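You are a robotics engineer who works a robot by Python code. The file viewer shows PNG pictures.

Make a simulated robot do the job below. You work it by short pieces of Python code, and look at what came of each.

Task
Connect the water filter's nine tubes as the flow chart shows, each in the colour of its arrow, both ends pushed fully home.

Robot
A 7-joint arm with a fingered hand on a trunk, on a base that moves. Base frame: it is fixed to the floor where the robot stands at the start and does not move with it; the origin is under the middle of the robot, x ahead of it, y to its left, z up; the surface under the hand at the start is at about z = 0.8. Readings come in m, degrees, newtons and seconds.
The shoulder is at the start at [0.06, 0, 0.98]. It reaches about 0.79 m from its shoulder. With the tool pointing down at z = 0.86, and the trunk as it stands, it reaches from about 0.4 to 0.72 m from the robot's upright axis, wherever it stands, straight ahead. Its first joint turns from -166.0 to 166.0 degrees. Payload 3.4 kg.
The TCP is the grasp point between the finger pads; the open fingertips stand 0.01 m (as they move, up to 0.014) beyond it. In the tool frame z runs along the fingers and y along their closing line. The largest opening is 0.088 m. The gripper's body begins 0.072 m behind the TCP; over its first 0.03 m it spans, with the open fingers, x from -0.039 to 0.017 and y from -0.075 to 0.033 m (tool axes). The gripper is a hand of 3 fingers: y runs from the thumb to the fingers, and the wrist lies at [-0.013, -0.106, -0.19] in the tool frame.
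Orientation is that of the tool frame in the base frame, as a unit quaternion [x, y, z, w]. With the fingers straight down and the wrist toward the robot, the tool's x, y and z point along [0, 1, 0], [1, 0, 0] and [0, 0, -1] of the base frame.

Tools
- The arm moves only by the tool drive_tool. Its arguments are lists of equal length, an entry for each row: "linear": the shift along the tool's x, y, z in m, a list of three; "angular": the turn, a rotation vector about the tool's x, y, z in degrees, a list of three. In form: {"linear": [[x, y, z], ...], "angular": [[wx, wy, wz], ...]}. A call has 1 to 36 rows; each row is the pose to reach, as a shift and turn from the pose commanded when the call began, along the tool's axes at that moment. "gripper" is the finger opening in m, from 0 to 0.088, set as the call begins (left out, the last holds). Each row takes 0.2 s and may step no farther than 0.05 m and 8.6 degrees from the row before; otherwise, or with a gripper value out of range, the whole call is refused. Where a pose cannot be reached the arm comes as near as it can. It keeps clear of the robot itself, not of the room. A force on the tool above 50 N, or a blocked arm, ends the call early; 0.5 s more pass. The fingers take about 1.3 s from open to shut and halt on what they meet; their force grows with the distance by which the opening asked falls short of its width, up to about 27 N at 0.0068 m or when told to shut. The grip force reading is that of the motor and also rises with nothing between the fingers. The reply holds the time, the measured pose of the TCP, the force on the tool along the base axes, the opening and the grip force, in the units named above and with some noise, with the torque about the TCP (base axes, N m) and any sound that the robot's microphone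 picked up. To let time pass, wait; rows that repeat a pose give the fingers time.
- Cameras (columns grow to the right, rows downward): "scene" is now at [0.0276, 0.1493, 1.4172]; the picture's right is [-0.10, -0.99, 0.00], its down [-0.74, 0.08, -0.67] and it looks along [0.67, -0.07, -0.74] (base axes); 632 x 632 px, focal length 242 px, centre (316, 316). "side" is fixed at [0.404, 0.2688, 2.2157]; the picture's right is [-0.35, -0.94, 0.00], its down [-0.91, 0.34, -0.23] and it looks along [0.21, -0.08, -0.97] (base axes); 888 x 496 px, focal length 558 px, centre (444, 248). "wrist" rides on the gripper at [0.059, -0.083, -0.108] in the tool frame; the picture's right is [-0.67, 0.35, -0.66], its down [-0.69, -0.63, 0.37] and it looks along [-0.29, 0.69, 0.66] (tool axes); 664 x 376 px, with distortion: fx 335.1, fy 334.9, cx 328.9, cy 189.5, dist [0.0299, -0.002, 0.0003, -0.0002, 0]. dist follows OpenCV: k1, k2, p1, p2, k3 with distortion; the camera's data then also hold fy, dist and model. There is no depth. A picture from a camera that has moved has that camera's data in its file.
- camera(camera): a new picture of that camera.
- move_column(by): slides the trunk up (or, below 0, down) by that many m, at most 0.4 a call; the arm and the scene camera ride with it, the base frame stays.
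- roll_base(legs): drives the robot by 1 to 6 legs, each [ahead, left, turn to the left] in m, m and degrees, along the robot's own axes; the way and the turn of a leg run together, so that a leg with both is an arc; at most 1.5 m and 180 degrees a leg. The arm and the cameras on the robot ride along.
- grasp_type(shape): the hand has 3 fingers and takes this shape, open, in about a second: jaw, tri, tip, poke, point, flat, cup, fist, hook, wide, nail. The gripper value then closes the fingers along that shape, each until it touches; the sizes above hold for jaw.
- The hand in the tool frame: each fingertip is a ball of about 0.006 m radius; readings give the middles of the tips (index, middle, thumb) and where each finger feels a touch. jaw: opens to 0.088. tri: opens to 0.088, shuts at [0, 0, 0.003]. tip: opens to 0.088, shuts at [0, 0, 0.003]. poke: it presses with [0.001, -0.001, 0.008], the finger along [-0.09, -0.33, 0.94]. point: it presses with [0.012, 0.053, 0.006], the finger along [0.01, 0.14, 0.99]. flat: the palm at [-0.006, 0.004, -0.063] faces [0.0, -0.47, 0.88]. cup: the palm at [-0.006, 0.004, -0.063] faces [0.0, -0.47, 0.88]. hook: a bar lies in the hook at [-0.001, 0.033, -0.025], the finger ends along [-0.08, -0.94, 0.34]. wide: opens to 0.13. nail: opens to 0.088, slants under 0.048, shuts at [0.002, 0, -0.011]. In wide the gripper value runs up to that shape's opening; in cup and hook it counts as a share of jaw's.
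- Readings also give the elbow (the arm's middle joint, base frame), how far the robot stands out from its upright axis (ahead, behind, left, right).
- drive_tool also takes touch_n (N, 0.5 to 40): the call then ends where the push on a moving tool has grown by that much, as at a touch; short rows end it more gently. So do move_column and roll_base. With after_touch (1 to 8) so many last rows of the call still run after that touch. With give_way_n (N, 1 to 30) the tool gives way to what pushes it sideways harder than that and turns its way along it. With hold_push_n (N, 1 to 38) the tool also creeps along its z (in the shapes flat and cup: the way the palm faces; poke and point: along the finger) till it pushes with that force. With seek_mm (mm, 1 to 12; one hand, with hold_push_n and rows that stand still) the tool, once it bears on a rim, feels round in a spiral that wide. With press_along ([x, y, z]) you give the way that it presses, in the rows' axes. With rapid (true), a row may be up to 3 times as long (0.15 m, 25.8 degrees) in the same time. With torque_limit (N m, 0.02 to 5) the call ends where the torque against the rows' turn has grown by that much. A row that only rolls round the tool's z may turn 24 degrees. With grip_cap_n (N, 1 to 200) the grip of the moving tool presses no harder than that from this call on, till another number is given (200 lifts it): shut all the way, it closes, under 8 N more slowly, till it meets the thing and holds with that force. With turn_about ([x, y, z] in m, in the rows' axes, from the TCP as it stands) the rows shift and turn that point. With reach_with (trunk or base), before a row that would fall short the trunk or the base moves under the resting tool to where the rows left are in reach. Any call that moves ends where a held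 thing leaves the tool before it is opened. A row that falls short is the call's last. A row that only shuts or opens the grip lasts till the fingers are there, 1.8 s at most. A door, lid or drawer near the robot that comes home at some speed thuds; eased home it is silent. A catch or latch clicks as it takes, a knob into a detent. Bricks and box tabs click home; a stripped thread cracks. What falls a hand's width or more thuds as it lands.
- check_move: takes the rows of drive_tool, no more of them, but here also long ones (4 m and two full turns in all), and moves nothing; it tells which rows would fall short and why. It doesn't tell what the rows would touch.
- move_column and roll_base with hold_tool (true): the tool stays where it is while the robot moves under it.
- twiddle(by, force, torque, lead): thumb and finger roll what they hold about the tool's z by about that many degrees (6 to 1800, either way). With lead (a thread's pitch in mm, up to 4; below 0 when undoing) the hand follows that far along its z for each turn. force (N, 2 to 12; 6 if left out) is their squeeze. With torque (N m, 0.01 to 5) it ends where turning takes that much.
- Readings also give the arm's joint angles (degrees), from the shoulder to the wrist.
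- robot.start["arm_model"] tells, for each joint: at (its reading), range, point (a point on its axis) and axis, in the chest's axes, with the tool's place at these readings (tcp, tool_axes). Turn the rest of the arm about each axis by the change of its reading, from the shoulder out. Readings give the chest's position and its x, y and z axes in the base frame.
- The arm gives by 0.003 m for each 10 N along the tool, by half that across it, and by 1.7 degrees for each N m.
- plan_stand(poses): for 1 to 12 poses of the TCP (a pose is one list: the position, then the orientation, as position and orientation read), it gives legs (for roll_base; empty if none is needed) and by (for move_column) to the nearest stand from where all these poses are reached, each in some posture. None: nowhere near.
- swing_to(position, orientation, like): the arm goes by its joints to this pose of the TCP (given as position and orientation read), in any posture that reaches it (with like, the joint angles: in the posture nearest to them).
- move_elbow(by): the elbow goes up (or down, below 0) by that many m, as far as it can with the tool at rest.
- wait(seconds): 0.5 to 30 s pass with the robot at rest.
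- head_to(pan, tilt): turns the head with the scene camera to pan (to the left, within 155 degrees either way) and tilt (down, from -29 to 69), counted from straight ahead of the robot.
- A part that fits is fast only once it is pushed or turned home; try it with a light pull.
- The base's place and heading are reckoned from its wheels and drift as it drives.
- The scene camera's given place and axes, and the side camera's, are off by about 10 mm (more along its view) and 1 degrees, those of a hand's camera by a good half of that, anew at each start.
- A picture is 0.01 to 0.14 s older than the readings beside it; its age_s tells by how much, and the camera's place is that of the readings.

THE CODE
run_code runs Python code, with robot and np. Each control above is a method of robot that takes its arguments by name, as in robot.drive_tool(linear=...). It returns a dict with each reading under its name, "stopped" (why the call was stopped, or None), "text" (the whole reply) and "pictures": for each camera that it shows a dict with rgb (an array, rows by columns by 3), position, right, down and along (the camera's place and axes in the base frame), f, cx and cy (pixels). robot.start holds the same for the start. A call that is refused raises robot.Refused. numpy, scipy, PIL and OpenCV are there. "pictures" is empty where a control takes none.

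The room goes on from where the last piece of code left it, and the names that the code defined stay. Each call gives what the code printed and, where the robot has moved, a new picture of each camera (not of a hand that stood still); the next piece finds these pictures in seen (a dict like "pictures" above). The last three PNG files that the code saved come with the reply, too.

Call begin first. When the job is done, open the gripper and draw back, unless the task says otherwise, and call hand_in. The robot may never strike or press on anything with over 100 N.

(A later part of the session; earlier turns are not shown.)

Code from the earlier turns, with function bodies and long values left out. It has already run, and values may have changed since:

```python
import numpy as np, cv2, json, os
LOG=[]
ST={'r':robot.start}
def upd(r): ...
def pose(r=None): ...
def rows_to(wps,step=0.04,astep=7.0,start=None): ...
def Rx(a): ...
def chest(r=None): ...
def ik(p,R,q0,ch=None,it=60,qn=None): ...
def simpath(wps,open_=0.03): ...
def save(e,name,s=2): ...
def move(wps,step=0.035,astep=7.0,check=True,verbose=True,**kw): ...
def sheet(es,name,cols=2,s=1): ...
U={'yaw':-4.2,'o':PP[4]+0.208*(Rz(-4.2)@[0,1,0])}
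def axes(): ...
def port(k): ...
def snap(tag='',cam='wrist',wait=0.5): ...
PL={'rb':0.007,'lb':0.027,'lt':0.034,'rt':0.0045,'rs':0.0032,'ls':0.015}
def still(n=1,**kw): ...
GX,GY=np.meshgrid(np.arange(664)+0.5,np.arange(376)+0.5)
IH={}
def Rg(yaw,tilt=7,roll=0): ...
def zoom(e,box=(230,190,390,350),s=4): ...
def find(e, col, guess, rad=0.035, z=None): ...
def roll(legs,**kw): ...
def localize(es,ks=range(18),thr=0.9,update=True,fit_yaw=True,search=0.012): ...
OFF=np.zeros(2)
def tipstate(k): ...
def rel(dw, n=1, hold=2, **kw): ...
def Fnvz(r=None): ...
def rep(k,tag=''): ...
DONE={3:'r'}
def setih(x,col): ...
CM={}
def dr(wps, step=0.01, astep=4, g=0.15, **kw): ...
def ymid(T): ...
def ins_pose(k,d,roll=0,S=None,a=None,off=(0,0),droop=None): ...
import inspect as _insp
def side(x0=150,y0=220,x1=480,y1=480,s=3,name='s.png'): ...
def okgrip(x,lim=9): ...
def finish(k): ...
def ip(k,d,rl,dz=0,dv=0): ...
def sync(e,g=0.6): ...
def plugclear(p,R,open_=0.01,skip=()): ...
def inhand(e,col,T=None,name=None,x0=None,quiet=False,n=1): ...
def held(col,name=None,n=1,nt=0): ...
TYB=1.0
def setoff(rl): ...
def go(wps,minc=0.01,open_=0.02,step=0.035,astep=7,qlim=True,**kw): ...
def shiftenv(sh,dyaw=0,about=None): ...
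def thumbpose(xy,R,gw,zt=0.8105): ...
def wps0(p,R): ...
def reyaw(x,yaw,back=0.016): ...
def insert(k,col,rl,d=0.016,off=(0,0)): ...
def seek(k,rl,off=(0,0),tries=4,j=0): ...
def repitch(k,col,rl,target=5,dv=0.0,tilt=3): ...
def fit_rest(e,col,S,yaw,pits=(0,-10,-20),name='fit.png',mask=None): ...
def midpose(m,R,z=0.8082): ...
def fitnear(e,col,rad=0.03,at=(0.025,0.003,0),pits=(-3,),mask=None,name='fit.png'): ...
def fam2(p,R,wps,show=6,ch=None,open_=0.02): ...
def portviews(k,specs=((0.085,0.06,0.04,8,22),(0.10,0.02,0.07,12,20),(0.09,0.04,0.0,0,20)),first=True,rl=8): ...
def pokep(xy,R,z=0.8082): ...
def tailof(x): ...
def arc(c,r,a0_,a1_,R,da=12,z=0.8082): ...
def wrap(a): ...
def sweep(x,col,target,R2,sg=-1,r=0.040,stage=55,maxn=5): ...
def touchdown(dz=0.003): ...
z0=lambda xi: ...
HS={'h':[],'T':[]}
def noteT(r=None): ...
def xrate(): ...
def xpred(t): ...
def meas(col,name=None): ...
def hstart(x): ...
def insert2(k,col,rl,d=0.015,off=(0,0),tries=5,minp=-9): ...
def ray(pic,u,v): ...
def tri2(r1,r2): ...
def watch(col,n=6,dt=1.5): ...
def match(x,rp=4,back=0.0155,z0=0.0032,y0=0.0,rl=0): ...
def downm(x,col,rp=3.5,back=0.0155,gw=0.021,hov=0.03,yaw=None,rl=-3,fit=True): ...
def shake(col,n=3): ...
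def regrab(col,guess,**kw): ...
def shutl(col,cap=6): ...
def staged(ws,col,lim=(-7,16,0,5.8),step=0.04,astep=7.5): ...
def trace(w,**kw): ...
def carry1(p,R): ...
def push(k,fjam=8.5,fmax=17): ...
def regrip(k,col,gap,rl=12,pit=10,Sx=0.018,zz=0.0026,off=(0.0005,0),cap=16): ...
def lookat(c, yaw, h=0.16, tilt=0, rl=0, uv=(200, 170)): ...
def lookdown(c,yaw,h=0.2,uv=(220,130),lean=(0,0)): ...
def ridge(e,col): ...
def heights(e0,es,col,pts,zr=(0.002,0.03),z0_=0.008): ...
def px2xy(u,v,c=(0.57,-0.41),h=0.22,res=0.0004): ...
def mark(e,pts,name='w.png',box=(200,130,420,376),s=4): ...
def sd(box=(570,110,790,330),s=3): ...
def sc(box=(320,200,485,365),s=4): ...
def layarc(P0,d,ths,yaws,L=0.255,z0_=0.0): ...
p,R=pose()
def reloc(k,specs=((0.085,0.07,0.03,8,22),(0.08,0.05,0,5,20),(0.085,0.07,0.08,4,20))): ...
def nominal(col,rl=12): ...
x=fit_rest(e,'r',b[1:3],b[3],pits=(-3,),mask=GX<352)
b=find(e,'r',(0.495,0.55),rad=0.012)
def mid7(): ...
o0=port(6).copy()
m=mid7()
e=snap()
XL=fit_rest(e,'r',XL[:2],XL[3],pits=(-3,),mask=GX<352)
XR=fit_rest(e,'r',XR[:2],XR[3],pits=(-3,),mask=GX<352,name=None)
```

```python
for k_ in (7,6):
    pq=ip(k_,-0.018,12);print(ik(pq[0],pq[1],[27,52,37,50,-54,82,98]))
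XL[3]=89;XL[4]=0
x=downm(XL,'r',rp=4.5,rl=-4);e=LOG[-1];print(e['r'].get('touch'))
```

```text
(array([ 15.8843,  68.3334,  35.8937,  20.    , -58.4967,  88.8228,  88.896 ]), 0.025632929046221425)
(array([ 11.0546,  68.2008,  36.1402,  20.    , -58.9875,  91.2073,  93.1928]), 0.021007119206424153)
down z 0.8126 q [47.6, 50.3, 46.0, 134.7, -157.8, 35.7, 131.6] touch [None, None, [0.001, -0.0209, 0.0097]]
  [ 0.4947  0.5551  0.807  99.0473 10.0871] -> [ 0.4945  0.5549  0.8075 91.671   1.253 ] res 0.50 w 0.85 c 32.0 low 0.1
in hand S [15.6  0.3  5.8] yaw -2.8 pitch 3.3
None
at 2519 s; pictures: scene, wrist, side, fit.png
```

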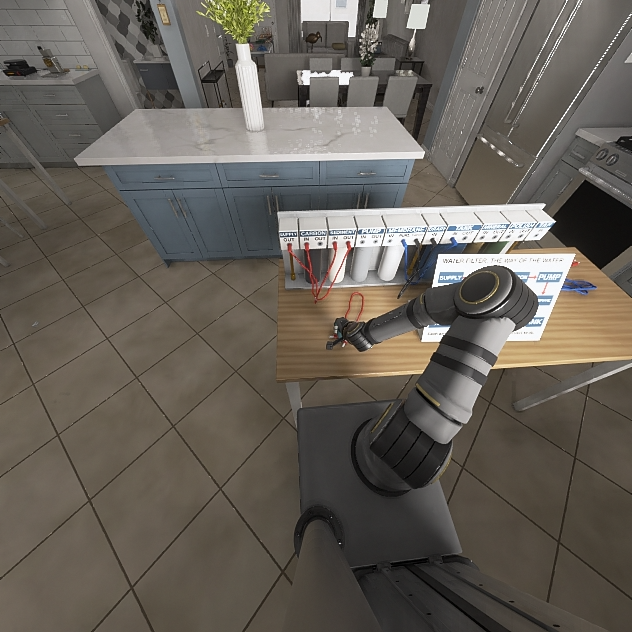

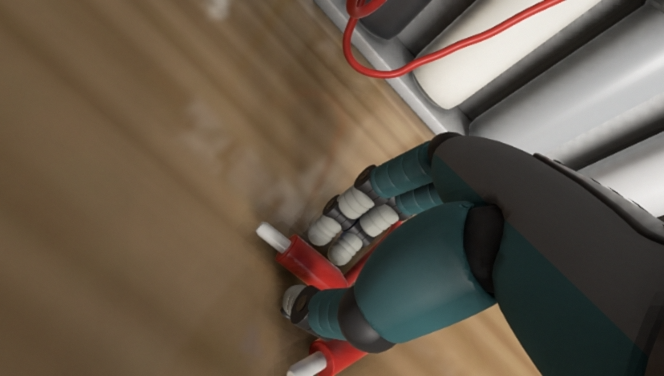

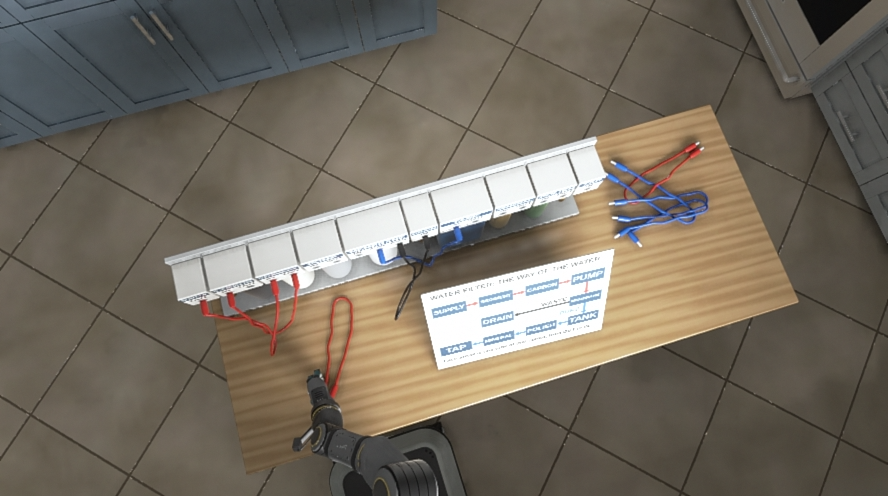

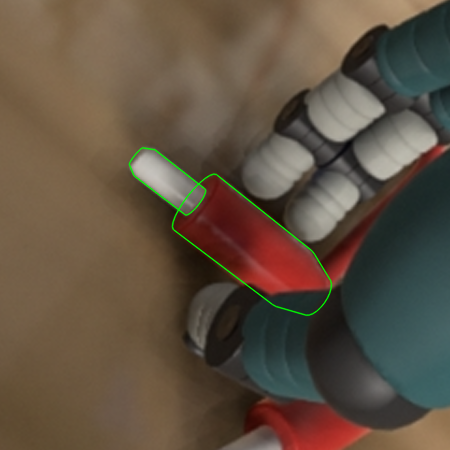

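```python
p,R=pose();pk=(p.copy(),R.copy())
def q4at(p,R,cxy):
    cp,cR=chest();ch=(np.r_[cxy,cp[2]],cR);best=None
    for q0 in([0,40,0,90,-30,50,100],[30,40,30,110,-130,30,130],[-30,40,-10,110,0,-30,30]):
        q,e=ik(np.array(p),R,q0,ch,it=60)
        if best is None or e<best[1]: best=(q[3].round(0),round(e,4))
    return best
for cxy in((0.089,0.52),(0.085,0.42),(0.083,0.38),(0.083,0.34)):
    print(cxy,q4at(*pk,cxy),q4at(*ip(7,-0.018,12),cxy),q4at(*ip(6,-0.018,12),cxy))
m=mid7();move([(p+[0,0,0.03],R),m[0],m[1],((0.58,0.45,1.10),Rg(16,10,6))],verbose=False)
print(simpath([((0.52,0.58,1.12),Rg(16,10,6))]))
```

```text
(0.089, 0.52) (np.float64(143.0), 0.0) (np.float64(36.0), 0.0) (np.float64(42.0), 0.0)
(0.085, 0.42) (np.float64(139.0), 0.0) (np.float64(44.0), 0.0) (np.float64(41.0), 0.0)
(0.083, 0.38) (np.float64(134.0), 0.0) (np.float64(43.0), 0.0) (np.float64(36.0), 0.0)
(0.083, 0.34) (np.float64(129.0), 0.0) (np.float64(40.0), 0.0) (np.float64(29.0), 0.0001)
({'table': 0.293, 'unit': 0.1445, 'chart': 0.1947}, 0.0, array([ 30.,   9.,  59.,  99., -42.,  77., 113.]), 38.0)
at 2522 s; pictures: scene, wrist, side
```

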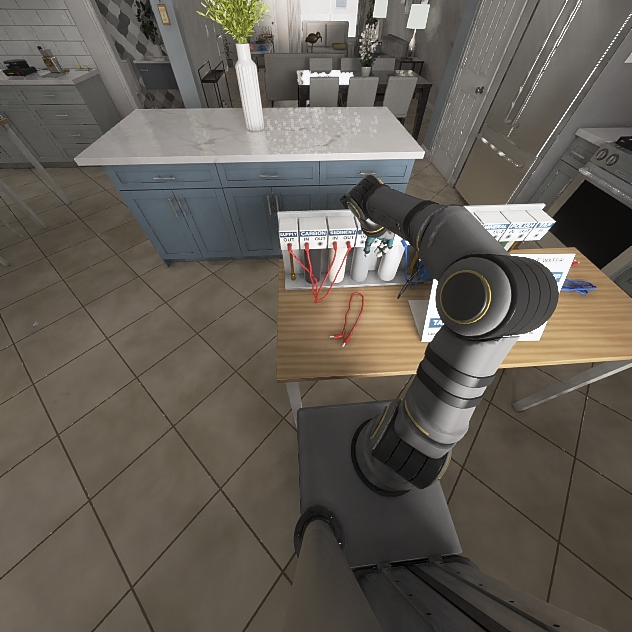

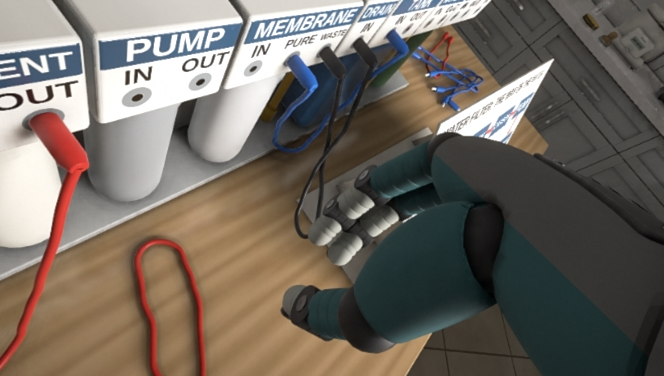

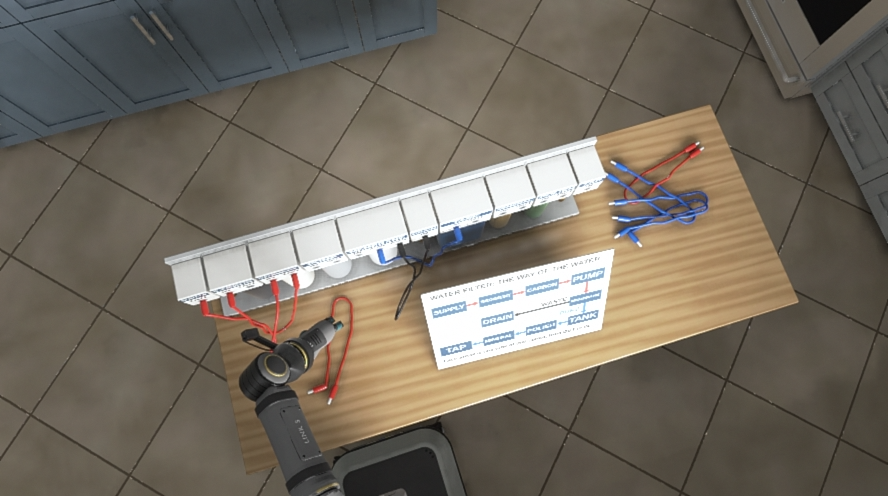

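```python
go([((0.53,0.58,1.13),Rg(16,10,6))],qlim=False);print(ST['r']['elbow'])
roll([[0,-0.138,0],[0.056,0,0]]);reloc(6,specs=((0.085,0.07,0.03,8,22),(0.08,0.05,-0.02,5,20),(0.085,0.07,0.07,4,20)))
nominal('r');m=mid7();cxy=chest()[0][:2];print(q4at(*pk,cxy),q4at(*ip(7,-0.018,12),cxy),q4at(*ip(6,-0.018,12),cxy))
print(simpath([m[3],m[2],m[1],m[0],(pk[0]+[0,0,0.04],pk[1])]))
trace([m[3],m[2],m[1],m[0],((0.495,0.515,0.855),Rg(85,4,0))],gripper=0.021)
e=snap();b=find(e,'r',XL[:2],rad=0.012);XL=fit_rest(e,'r',b[1:3],b[3],pits=(-3,),mask=GX<352)
```

```text
[0.1867, 0.5083, 1.3496]
roll stop: None None
chest [0.0988 0.3849 1.0999] hdg -2.22
ports seen [5, 6, 7, 12]
shift mm/deg [-0.8   1.4   0.38 -0.  ] sd [0.2  0.2  0.38 0.02] rms px 0.10
ports seen [5, 6, 7]
shift mm/deg [-0.28  0.79 -0.5   0.  ] sd [0.23 0.25 0.56 0.02] rms px 0.07
[5, 6, 7]
[5, 6, 7]
[5, 6, 7]
reloc 3 views shift [ 0.21 -0.13 -0.22  0.01] sd [0.38 0.38 0.38 0.09] px 0.05 last dv [ 0.  -0.  -0.1]
[-0.0009  0.0021 -0.0002] [0.7245 0.3832 1.0214] -3.342701676961496
(np.float64(138.0), 0.0) (np.float64(53.0), 0.0) (np.float64(49.0), 0.0)
({'table': 0.0463, 'unit': 0.0655, 'chart': 0.0582}, 0.0, array([  14.,   34.,   46.,  141., -132.,   43.,  146.]), 6.4)
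[0.644 0.34  1.034] [25.2, 36.4, 44.1, 79.1, -50.0, 81.7, 119.1] [-0.572, 0.018] t 2534.4
[0.605 0.385 1.035] [28.0, 25.0, 50.7, 98.2, -53.9, 72.3, 113.8] [-0.572, 0.018] t 2535.9
[0.555 0.46  0.96 ] [22.6, 19.3, 52.3, 123.3, -71.0, 50.8, 120.2] [-0.572, 0.018] t 2537.3
[0.515 0.515 0.86 ] [13.3, 33.6, 45.7, 134.5, -111.5, 43.3, 138.8] [-0.572, 0.018] t 2538.9
[0.495 0.515 0.855] [17.3, 30.9, 46.3, 140.0, -123.2, 37.7, 139.9] [-0.572, 0.018] t 2539.7
  [ 0.4935  0.5572  0.8071 90.2013  1.686 ] -> [ 0.4934  0.5571  0.8075 90.4304  1.4175] res 0.24 w 0.85 c 19.9 low 0.1
in hand S [37.2 -5.2 50.6] yaw -5.6 pitch 2.4
at 2540 s; pictures: scene, wrist, side, a.png, fit.png
```

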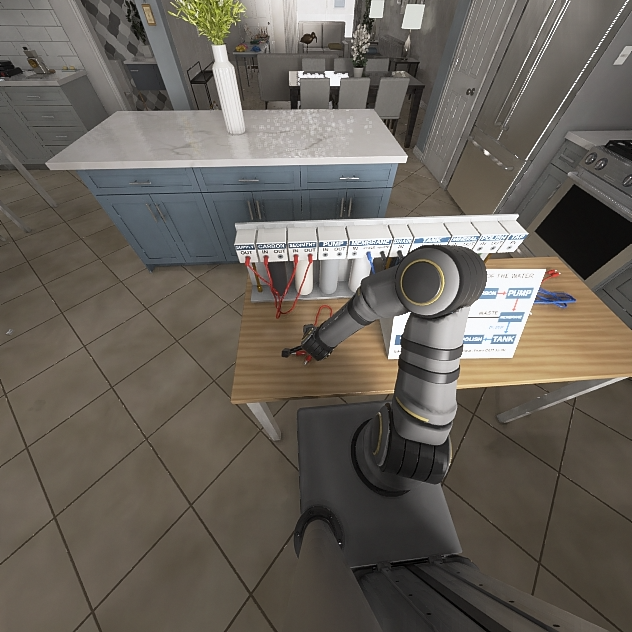

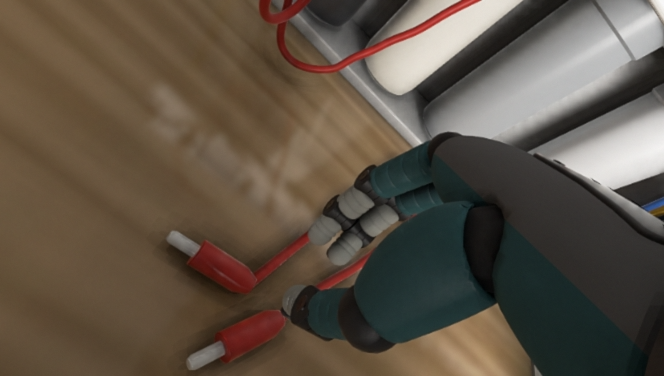

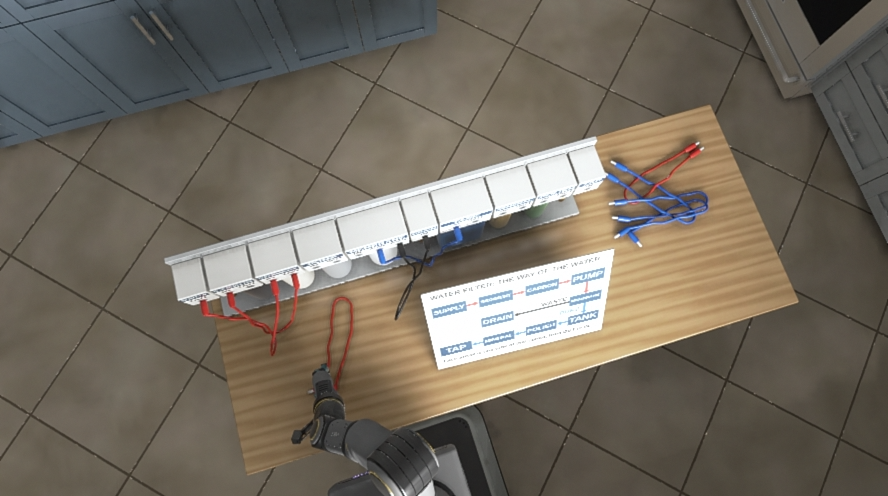

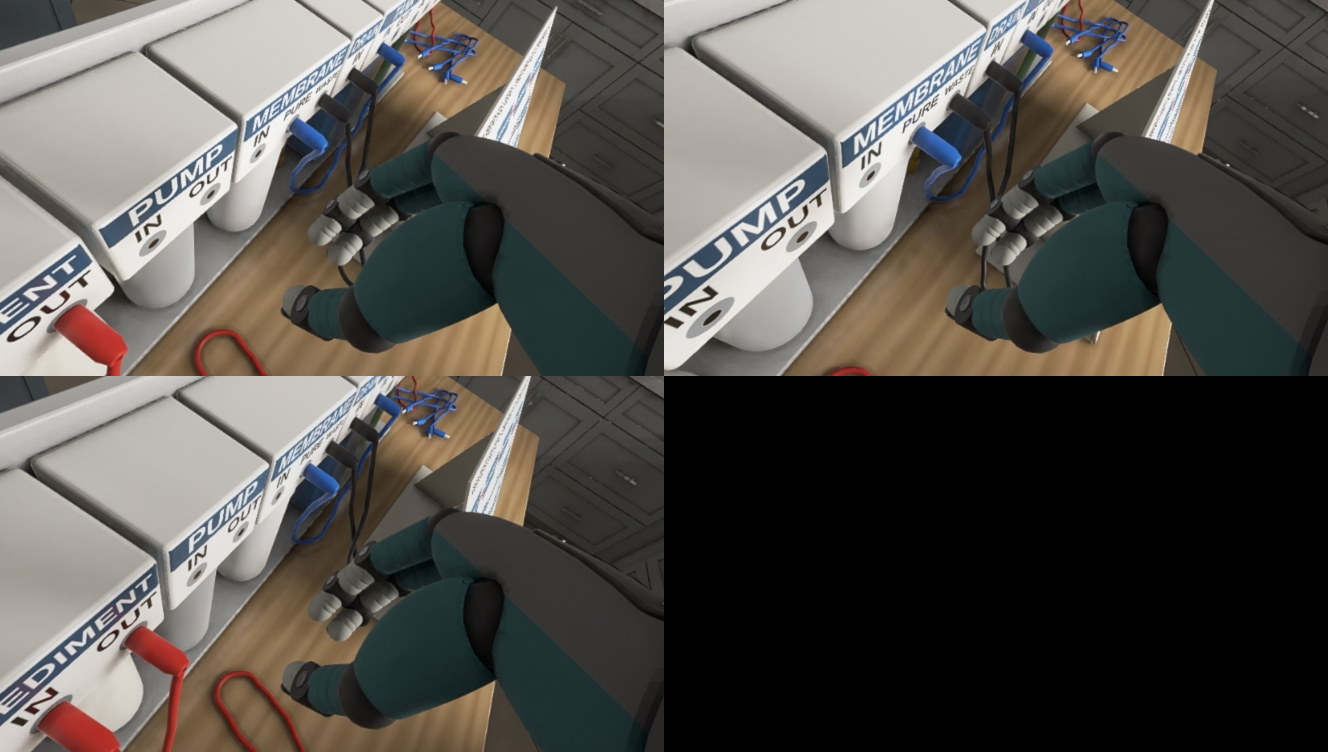

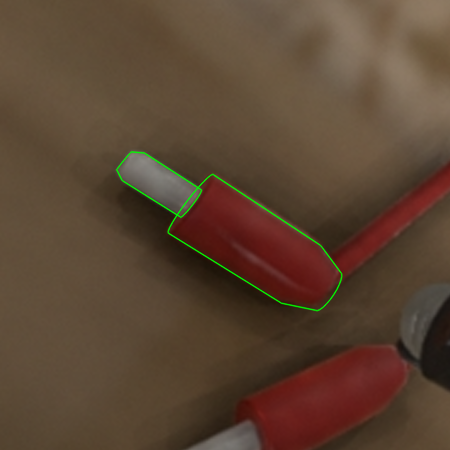

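```python
def setoff(rl): OFF[:]=[0.0002,0.0018]
def deepen(dz):
    still(3,gripper=0.019);p,R=pose();rel(R[:,2]*dz,2,0)
    still(3,gripper=0.0,grip_cap_n=16);r=still(3);print('  regrip F',Fnvz().round(1),r.get('touch'),r['width'])
    IH['S']=IH['S']-np.array([0,0,dz])
def push(k,fjam=8.5,fmax=18):
    N,V,Z=axes();re=0;zz=z0(IH['x'])
    if zz<4.0: still(1,gripper=0.0,grip_cap_n=16)
    for i in range(18):
        F=Fnvz();cor=V*np.clip(F[1]*0.0003,-0.0004,0.0004)+Z*np.clip(F[2]*0.0003,-0.0004,0.0004)
        r=rel(N*0.0016+cor,1,2);rep(k)
        if r.get('heard') and 'snap' in r['heard']: return 'snap'
        f=-Fnvz()[0];d=tipstate(k)[0][0];t=r.get('touch')
        if r['stopped']: return 'stopped'
        if not t or t[2] is None: return 'lost'
        tz=1000*np.mean([a[2] for a in t if a]);dd=d-0.2*f
        if re==0 and dd>7.0 and f>5 and (zz>4.0 or tz>4.2):
            rel(-N*f*0.0002,1,0);deepen(0.001*np.clip(max(zz,tz)-2.2,1.5,3.5));re=1;continue
        if f>fjam and d<8: return 'jam'
        if f>fmax or d>21: return 'hard'
    return 'none'
def insert3(k,col,rl,d=0.014,off=(0,0),tries=6,minp=-9):
    setoff(rl);base=np.array(off,float);N,V,Z=axes();w_=np.array([0.56,0.83]);u_=np.array([0.83,-0.56])
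    pat=[0*w_,0.0018*w_,-0.0018*w_,0.0014*u_,-0.0014*u_,0*w_]
    x,e=meas(col)
    if x is None: return 'lost'
    HS['h']=HS['h'][-1:];CM['c']=e['tp']
    for i in range(tries):
        o_=base+pat[i];setih(xpred(ST['r']['time']+1.6),col)
        r=dr(ins_pose(k,d,rl,off=o_),step=0.02,astep=6,g=0);noteT()
        if r['stopped']: return 'stopped'
        x,e=meas(col)
        if x is None: return 'lost'
        if IH['w']<0.6: print('stem not seen well');return 'unseen'
        if x[4]<minp: return 'crept'
        sync(e);xp=xpred(e['r']['time']+1.8);setih(xp,col)
        l1,a1=rows_to([ins_pose(k,0.003,rl,off=o_)],0.0042,4,start=CM['c']);ds=np.arange(0.0018,-0.0071,-0.0012)
        l2,a2=rows_to([ins_pose(k,dd,rl,off=o_) for dd in ds],0.002,4,start=CM['c'])
        r=upd(robot.drive_tool(linear=l1+l2,angular=a1+a2,touch_n=2.5));noteT();tp1=tipstate(k)[0];f1=-Fnvz()[0]
        pt,Rt=ins_pose(k,ds[-1],rl,off=o_)
        if r['stopped']: pt=pt+N*((pose()[0]-pt)@N)
        CM['c']=(pt,Rt);dep=tp1[0]-0.25*max(f1,0)
        print('  try',i,'off',(o_*1000).round(1),'t %.1f'%r['time'],'tip',tp1.round(1),'F %.1f'%f1,'stop' if r['stopped'] else '')
        if r['stopped'] and 1.2<dep<4.0:
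            dr((pt+N*0.002,Rt),step=0.001,g=0);tp1=tipstate(k)[0];f1=-Fnvz()[0];dep=tp1[0]-0.3*max(f1,0);print('    on',tp1.round(1),'F %.1f'%f1)
        if dep>3.0:
            r_=push(k);print(r_)
            if r_=='snap':
                if finish(k): DONE[k]=col;return 'done'
                return 'loose'
            return r_
        dr((CM['c'][0]-N*0.005,Rt),step=0.005,g=0)
    return 'miss'
def grab(col,cap=12,press=0.0024):
    still(2,gripper=0.0,grip_cap_n=cap);r=rel([0,0,-press],2,2);print('press',r.get('mean force'),r.get('touch'))
    rel([0,0,press+0.004],1,0);IH.clear();IH['x']=np.array([0.016,-0.001,0.004,0,3]);x,e=held(col,'ih.png',1,2);print('z0 %.2f'%z0(x));return x
def good(xi): return okgrip(xi) and 1.5<z0(xi)<4.0 and 0.0135<xi[0]<0.0200 and 0<xi[4]<9
def carryin(k,col,midf,xi,rl=12):
    hstart(xi);p,R=pose();setoff(rl);w=[(p+[0,0,0.01],R)]+midf()
    r=move(w,step=0.04,astep=7.8,verbose=False);print(r['time'],r['joint angles'],r.get('touch'),r['stopped'])
    if r['stopped']: return 'stopped'
    n0=len(LOG);res_=insert3(k,col,rl);print(res_)
    sheet([zoom(e_,(200,150,420,370),2) for e_ in LOG[n0:][:6]],'a.png',3);return res_
x=downm(XL,'r',rp=4.5,rl=-4,gw=0.020)
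xi=grab('r')
if good(xi): res_=carryin(7,'r',mid7,xi)
```

```text
down z 0.8114 q [12.7, 46.4, 42.1, 137.8, -141.7, 50.0, 147.5] touch [None, None, [0.0019, -0.0191, 0.0091]]
  [  0.4943   0.5575   0.8071 100.0135  11.5751] -> [ 0.4938  0.5573  0.8078 92.2848  1.7487] res 0.31 w 0.85 c 24.6 low 0.2
in hand S [17.2  1.   6.1] yaw -1.9 pitch 2.8
press [0.76, -0.03, 3.01] [[0.0051, 0.0074, 0.0042], [-0.0086, 0.0052, 0.0034], [0.0005, -0.0067, 0.0024]]
  ih tip [31.8  1.8  8.3] yaw 5.0 pitch 5.9 z0 5.0 Sx 16.9 ty 2.7 y0 -1.0 zt 3.3 res 0.31 w 0.87
z0 5.05
at 2550 s; pictures: scene, wrist, side, fit.png, ih.png
```

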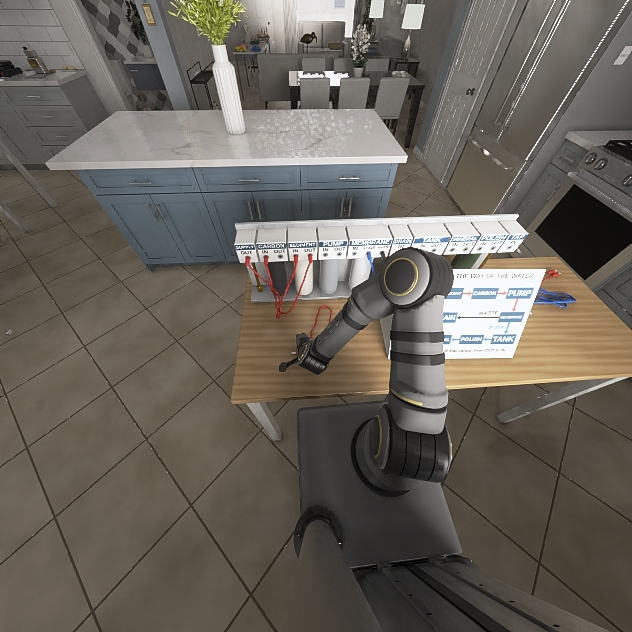

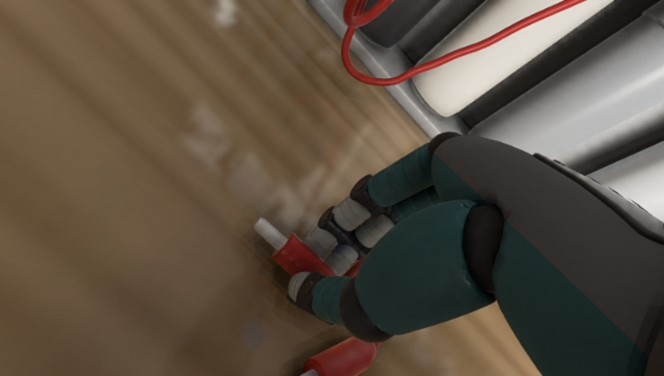

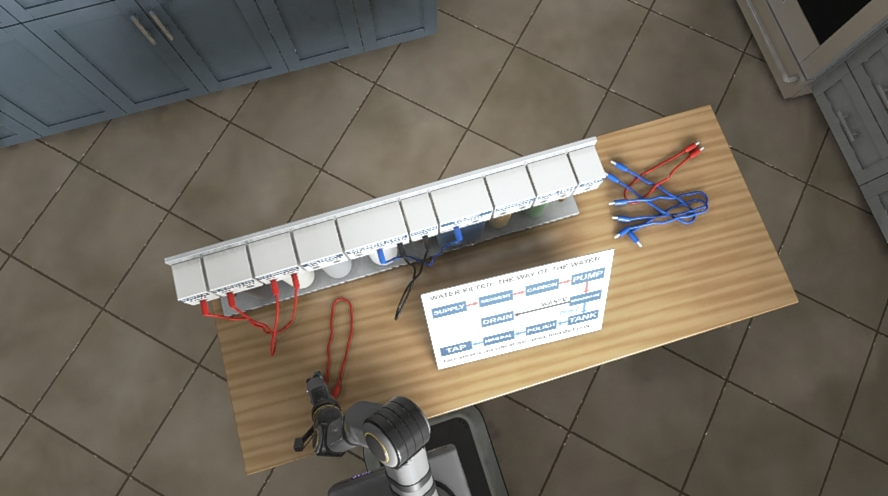

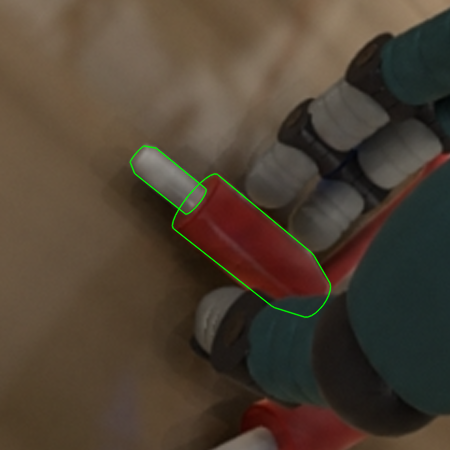

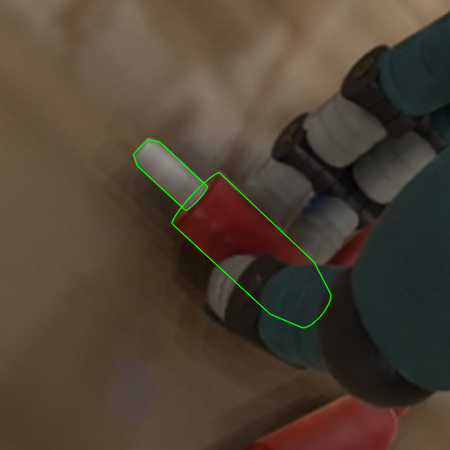

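```python
def pressdown(F=3.0,n=5):
    for i in range(n):
        r=still(3);f=r['mean force'][2]
        if f>F-0.8: break
        rel([0,0,-min(0.0012,(F-f)*0.00035+0.0002)],1,0)
    print('pressed %.1f z %.4f'%(f,pose()[0][2]),r.get('touch'))
def grab(col,cap=12):
    still(2,gripper=0.0,grip_cap_n=cap);r=rel([0,0,-0.0008],1,2);print('press',r.get('mean force'),r.get('touch'))
    rel([0,0,0.006],1,0);IH.clear();IH['x']=np.array([0.016,-0.001,0.004,0,3]);x,e=held(col,'ih.png',1,2);print('z0 %.2f'%z0(x));return x
touchdown(0.007);still(2,gripper=0.0175)
p,R=pose();c_=p+R@np.array([0,0,0.004]);R3=R@Rx(1.5);move([(c_-R3@np.array([0,0,0.004]),R3)],verbose=False)
pressdown(3.5);e=snap();x=fit_rest(e,'r',XL[:2],XL[3],pits=(0,),mask=GX<352)
```

```text
z 0.8118 touch
pressed 4.8 z 0.8103 [None, None, [-0.0006, -0.0182, 0.0097]]
  [  0.4945   0.5589   0.8068 103.7388  20.7634] -> [ 0.4944  0.5576  0.8066 84.7042  0.    ] res 0.31 w 0.80 c 25.8 low -0.2
in hand S [16.7  0.8  5. ] yaw 5.6 pitch 4.6
at 2559 s; pictures: scene, wrist, side, fit.png
```

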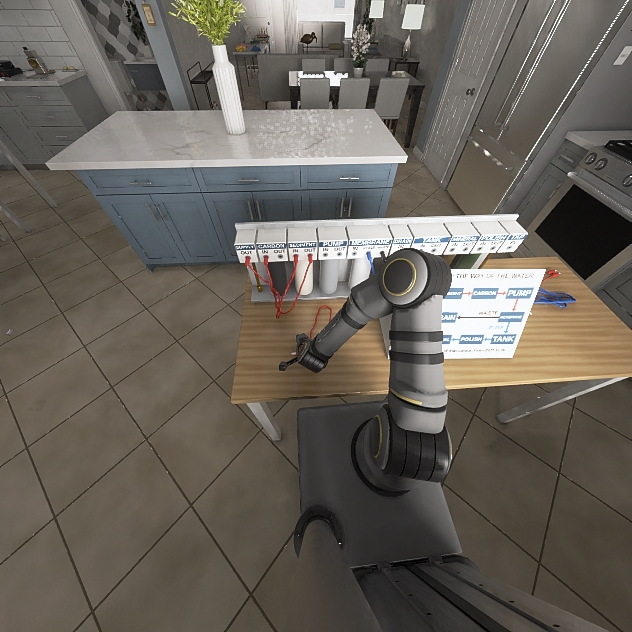

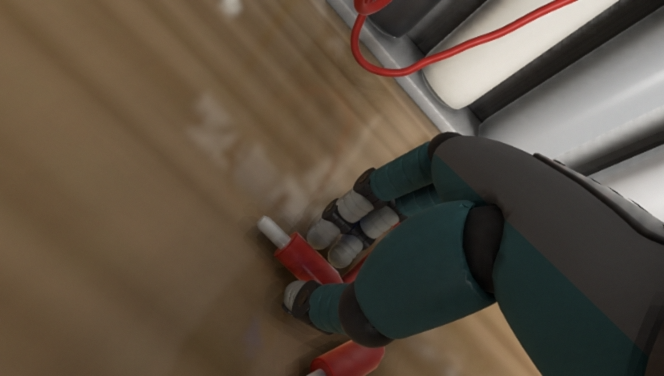

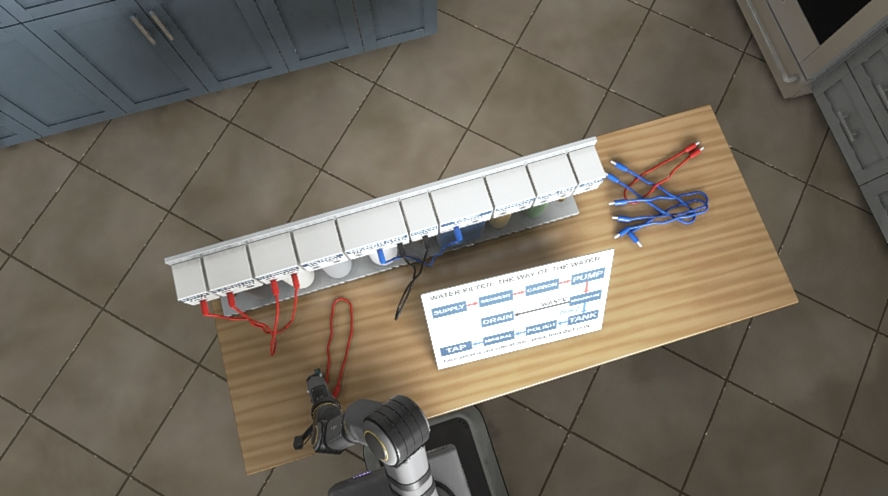

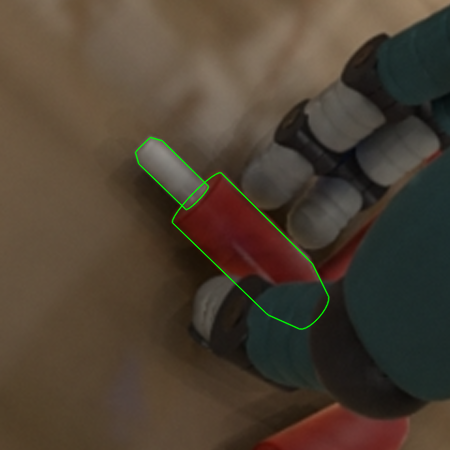

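```python
rel([0,0,0.003],1,0)
p2,R2=match(np.r_[x[:2],0.8068,86,0],4.0,0.0162,0.0028,0.0003,-1.2)
move([(p2+[0,0,0.003],R2)],verbose=False);touchdown(0.004);pressdown(3.0)
xi=grab('r')
if good(xi): res_=carryin(7,'r',mid7,xi)
```

```text
z 0.8098 touch
pressed 3.1 z 0.8105 [None, [-0.0123, 0.0118, 0.0097], [0.0021, -0.0173, 0.0097]]
press [-0.98, 0.66, 6.63] [[0.0065, 0.0064, 0.0036], [-0.0095, 0.0066, 0.005], [0.0007, -0.0084, 0.005]]
  ih tip [31.  -0.1  2.4] yaw -0.0 pitch -0.9 z0 2.9 Sx 16.0 ty -1.1 y0 0.0 zt 2.9 res 0.19 w 0.86
z0 2.91
at 2569 s; pictures: scene, wrist, side, ih.png
```

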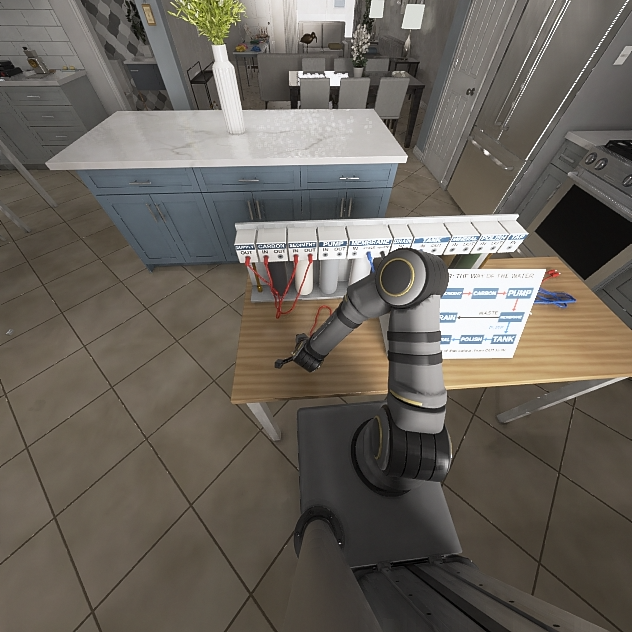

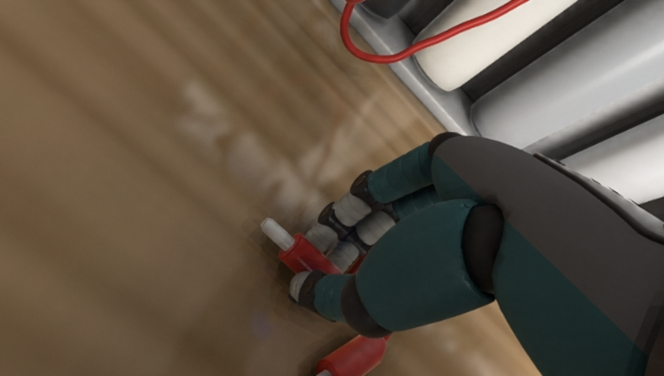

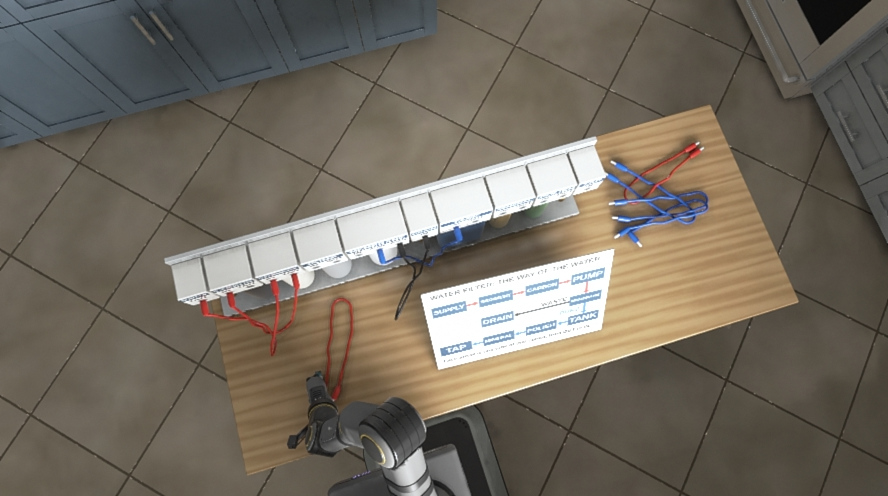

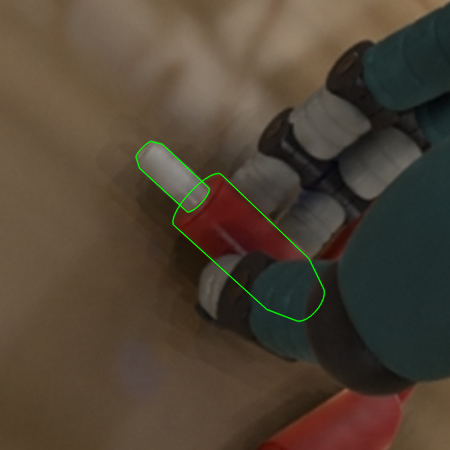

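```python
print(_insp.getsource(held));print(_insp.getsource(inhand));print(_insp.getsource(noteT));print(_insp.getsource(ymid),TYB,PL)
xi,e=held('r','ih.png',1,5);print(IH['T']*1000,e['r']['fingertips'])
```

```text
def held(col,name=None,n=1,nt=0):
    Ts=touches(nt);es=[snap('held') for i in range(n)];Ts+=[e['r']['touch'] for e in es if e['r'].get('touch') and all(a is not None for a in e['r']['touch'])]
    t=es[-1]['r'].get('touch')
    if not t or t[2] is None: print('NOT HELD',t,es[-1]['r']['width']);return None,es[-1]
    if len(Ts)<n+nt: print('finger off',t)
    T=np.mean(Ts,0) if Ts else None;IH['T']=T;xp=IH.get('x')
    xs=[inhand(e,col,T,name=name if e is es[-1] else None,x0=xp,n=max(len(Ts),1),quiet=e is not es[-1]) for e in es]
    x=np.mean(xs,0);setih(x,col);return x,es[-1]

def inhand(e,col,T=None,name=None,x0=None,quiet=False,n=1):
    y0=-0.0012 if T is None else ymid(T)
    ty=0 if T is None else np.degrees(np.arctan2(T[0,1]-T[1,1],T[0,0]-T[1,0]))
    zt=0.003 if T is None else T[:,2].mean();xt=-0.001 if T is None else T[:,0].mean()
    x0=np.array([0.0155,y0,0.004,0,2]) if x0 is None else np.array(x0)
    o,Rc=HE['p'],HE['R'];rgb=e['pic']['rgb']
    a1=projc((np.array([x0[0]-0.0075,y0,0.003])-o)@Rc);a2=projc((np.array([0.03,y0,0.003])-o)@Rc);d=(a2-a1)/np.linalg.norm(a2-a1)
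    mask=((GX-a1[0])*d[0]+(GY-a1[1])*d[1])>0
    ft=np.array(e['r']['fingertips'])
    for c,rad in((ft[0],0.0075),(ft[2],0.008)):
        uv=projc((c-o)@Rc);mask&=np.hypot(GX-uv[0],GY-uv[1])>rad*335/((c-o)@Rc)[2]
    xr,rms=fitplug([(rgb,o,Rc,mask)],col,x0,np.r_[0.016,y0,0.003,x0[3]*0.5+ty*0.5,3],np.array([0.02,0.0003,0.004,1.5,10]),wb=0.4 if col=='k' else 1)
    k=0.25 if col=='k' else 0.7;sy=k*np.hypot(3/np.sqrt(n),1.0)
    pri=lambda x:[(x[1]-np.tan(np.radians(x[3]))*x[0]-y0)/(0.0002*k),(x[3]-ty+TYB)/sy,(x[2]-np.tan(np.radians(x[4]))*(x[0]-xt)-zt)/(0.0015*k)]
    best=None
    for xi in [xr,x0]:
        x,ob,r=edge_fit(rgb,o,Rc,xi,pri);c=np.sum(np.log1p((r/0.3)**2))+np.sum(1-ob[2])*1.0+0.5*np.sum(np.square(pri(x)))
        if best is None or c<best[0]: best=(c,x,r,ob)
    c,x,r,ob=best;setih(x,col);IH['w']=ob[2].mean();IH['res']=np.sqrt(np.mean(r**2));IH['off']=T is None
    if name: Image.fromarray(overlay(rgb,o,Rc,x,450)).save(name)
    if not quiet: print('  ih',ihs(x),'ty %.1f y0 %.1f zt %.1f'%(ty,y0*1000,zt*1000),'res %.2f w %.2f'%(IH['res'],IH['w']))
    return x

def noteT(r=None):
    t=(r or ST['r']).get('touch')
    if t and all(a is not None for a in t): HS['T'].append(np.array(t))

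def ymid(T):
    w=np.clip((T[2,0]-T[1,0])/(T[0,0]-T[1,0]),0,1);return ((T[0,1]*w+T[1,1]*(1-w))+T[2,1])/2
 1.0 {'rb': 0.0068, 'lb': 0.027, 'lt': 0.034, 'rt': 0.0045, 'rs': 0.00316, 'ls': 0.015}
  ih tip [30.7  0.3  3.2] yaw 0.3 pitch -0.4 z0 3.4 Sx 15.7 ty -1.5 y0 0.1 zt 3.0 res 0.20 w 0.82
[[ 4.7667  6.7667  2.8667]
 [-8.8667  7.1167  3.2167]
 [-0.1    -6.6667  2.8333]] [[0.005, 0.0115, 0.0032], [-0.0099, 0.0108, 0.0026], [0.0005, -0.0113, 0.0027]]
at 2572 s; pictures: scene, wrist, side, ih.png
```

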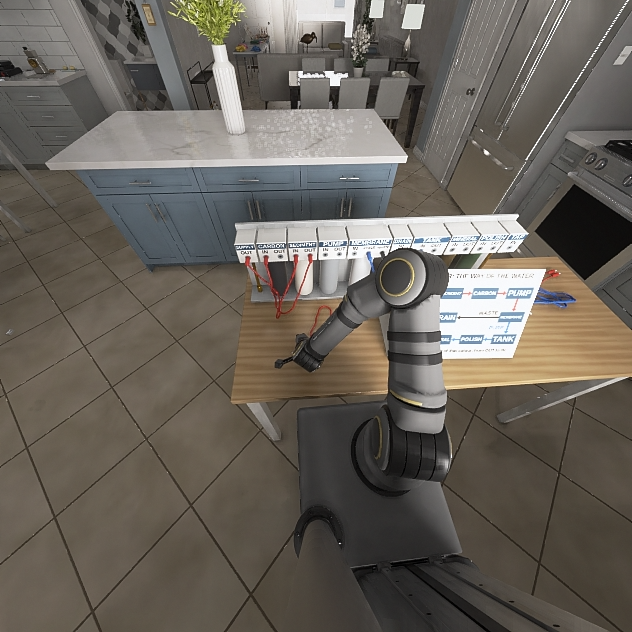

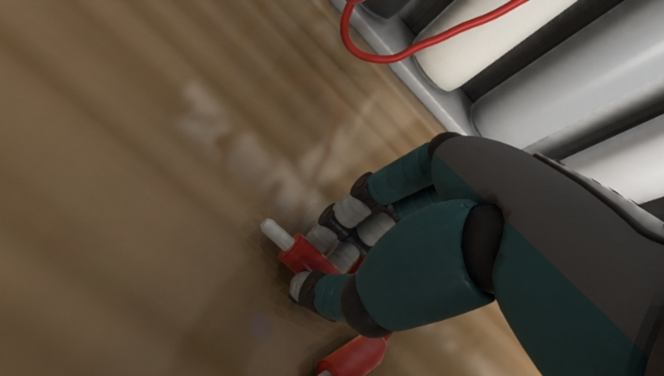

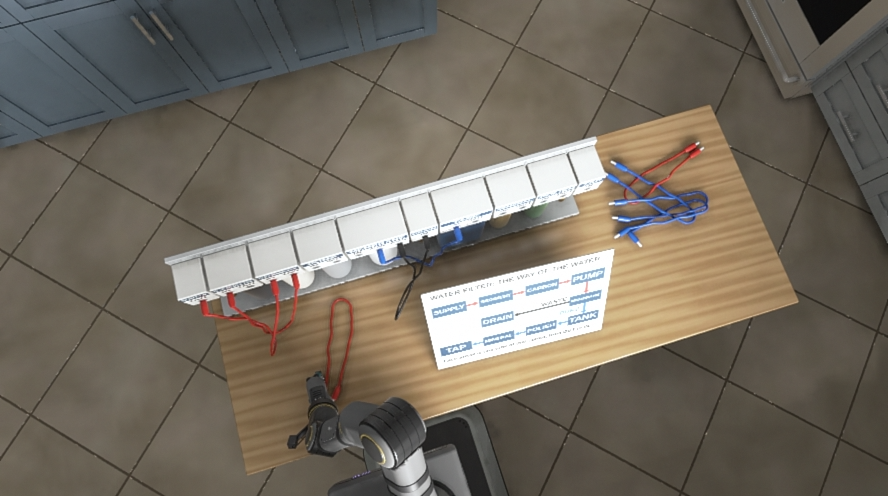

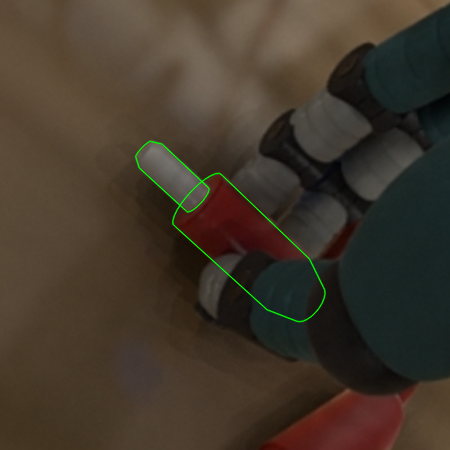

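```python
res_=carryin(7,'r',mid7,xi)
```

```text
2575.7 [22.7, 39.9, 43.3, 73.1, -50.1, 86.8, 113.5] [[0.0046, 0.0075, 0.0032], [-0.0087, 0.007, 0.0026], [0.0002, -0.0069, 0.0026]] None
  t 2576.6 tip [31.2 -0.3  2.8] yaw -1.3 pitch 0.2 z0 2.6 Sx 16.2 res 0.28 w 0.93 rate -0.17
  t 2578.3 tip [31.1 -0.   3.2] yaw -0.9 pitch 0.5 z0 3.0 Sx 16.1 res 0.25 w 0.99 rate 0.36
  try 0 off [0. 0.] t 2583.7 tip [4.9 2.9 1.1] F 1.1 stop
 tip [5.5 2.6 2.3] F [-0.8  0.3  0. ] gf 15.5 heard None tx [3.7, -8.6, 0.0] 
 tip [6.4 3.5 3.7] F [-3.9 -0.6  0.1] gf 16.1 heard None tx [4.2, -10.7, -1.2] 
 tip [8.2 0.5 3.2] F [-5.1  0.1 -0. ] gf 16.1 heard None tx [3.8, -9.8, -0.8] 
 tip [10.4  1.3  1.5] F [-3.4  0.  -0.4] gf 16.4 heard None tx [4.3, -9.4, -1.9] 
 tip [11.3  0.3  2.3] F [-5.7 -0.3 -0.4] gf 16.3 heard None tx [4.3, -9.2, -1.7] 
 tip [11.7  1.   2.1] F [-7.5 -0.6 -0.4] gf 16.1 heard None tx [4.0, -10.0, -1.6] 
 tip [12.4  1.2  1.5] F [-8.6  0.3 -0.2] gf 16.2 heard None tx [4.4, -11.0, -1.6] 
 tip [13.3  1.5  0.6] F [-11.   -0.1  -0.9] gf 16.0 heard None tx [3.7, -10.9, -2.4] 
 tip [14.5  0.2  2.5] F [-13.6  -0.2  -0.8] gf 16.2 heard None tx [3.9, -10.8, -1.8] 
 tip [15.   0.2  2.3] F [-14.7  -0.5  -1.3] gf 16.1 heard None tx [3.7, -11.0, -1.5] 
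 tip [18.2  0.6  2.6] F [-12.7  -1.2  -1. ] gf 15.8 heard snap tx [2.8, -11.1, -2.2] 
snap
more tip [18.5  0.7  2.4] F [-15.3  -0.9  -0.6] gf 16.0 heard None tx [4.0, -11.4, -2.5] 
pull tip [13.1  1.6  1.1] F [4.9 1.  0.6] gf 15.8 heard None tx [5.3, -8.1, 1.9] 
done
at 2603 s; pictures: scene, wrist, side, a.png
```

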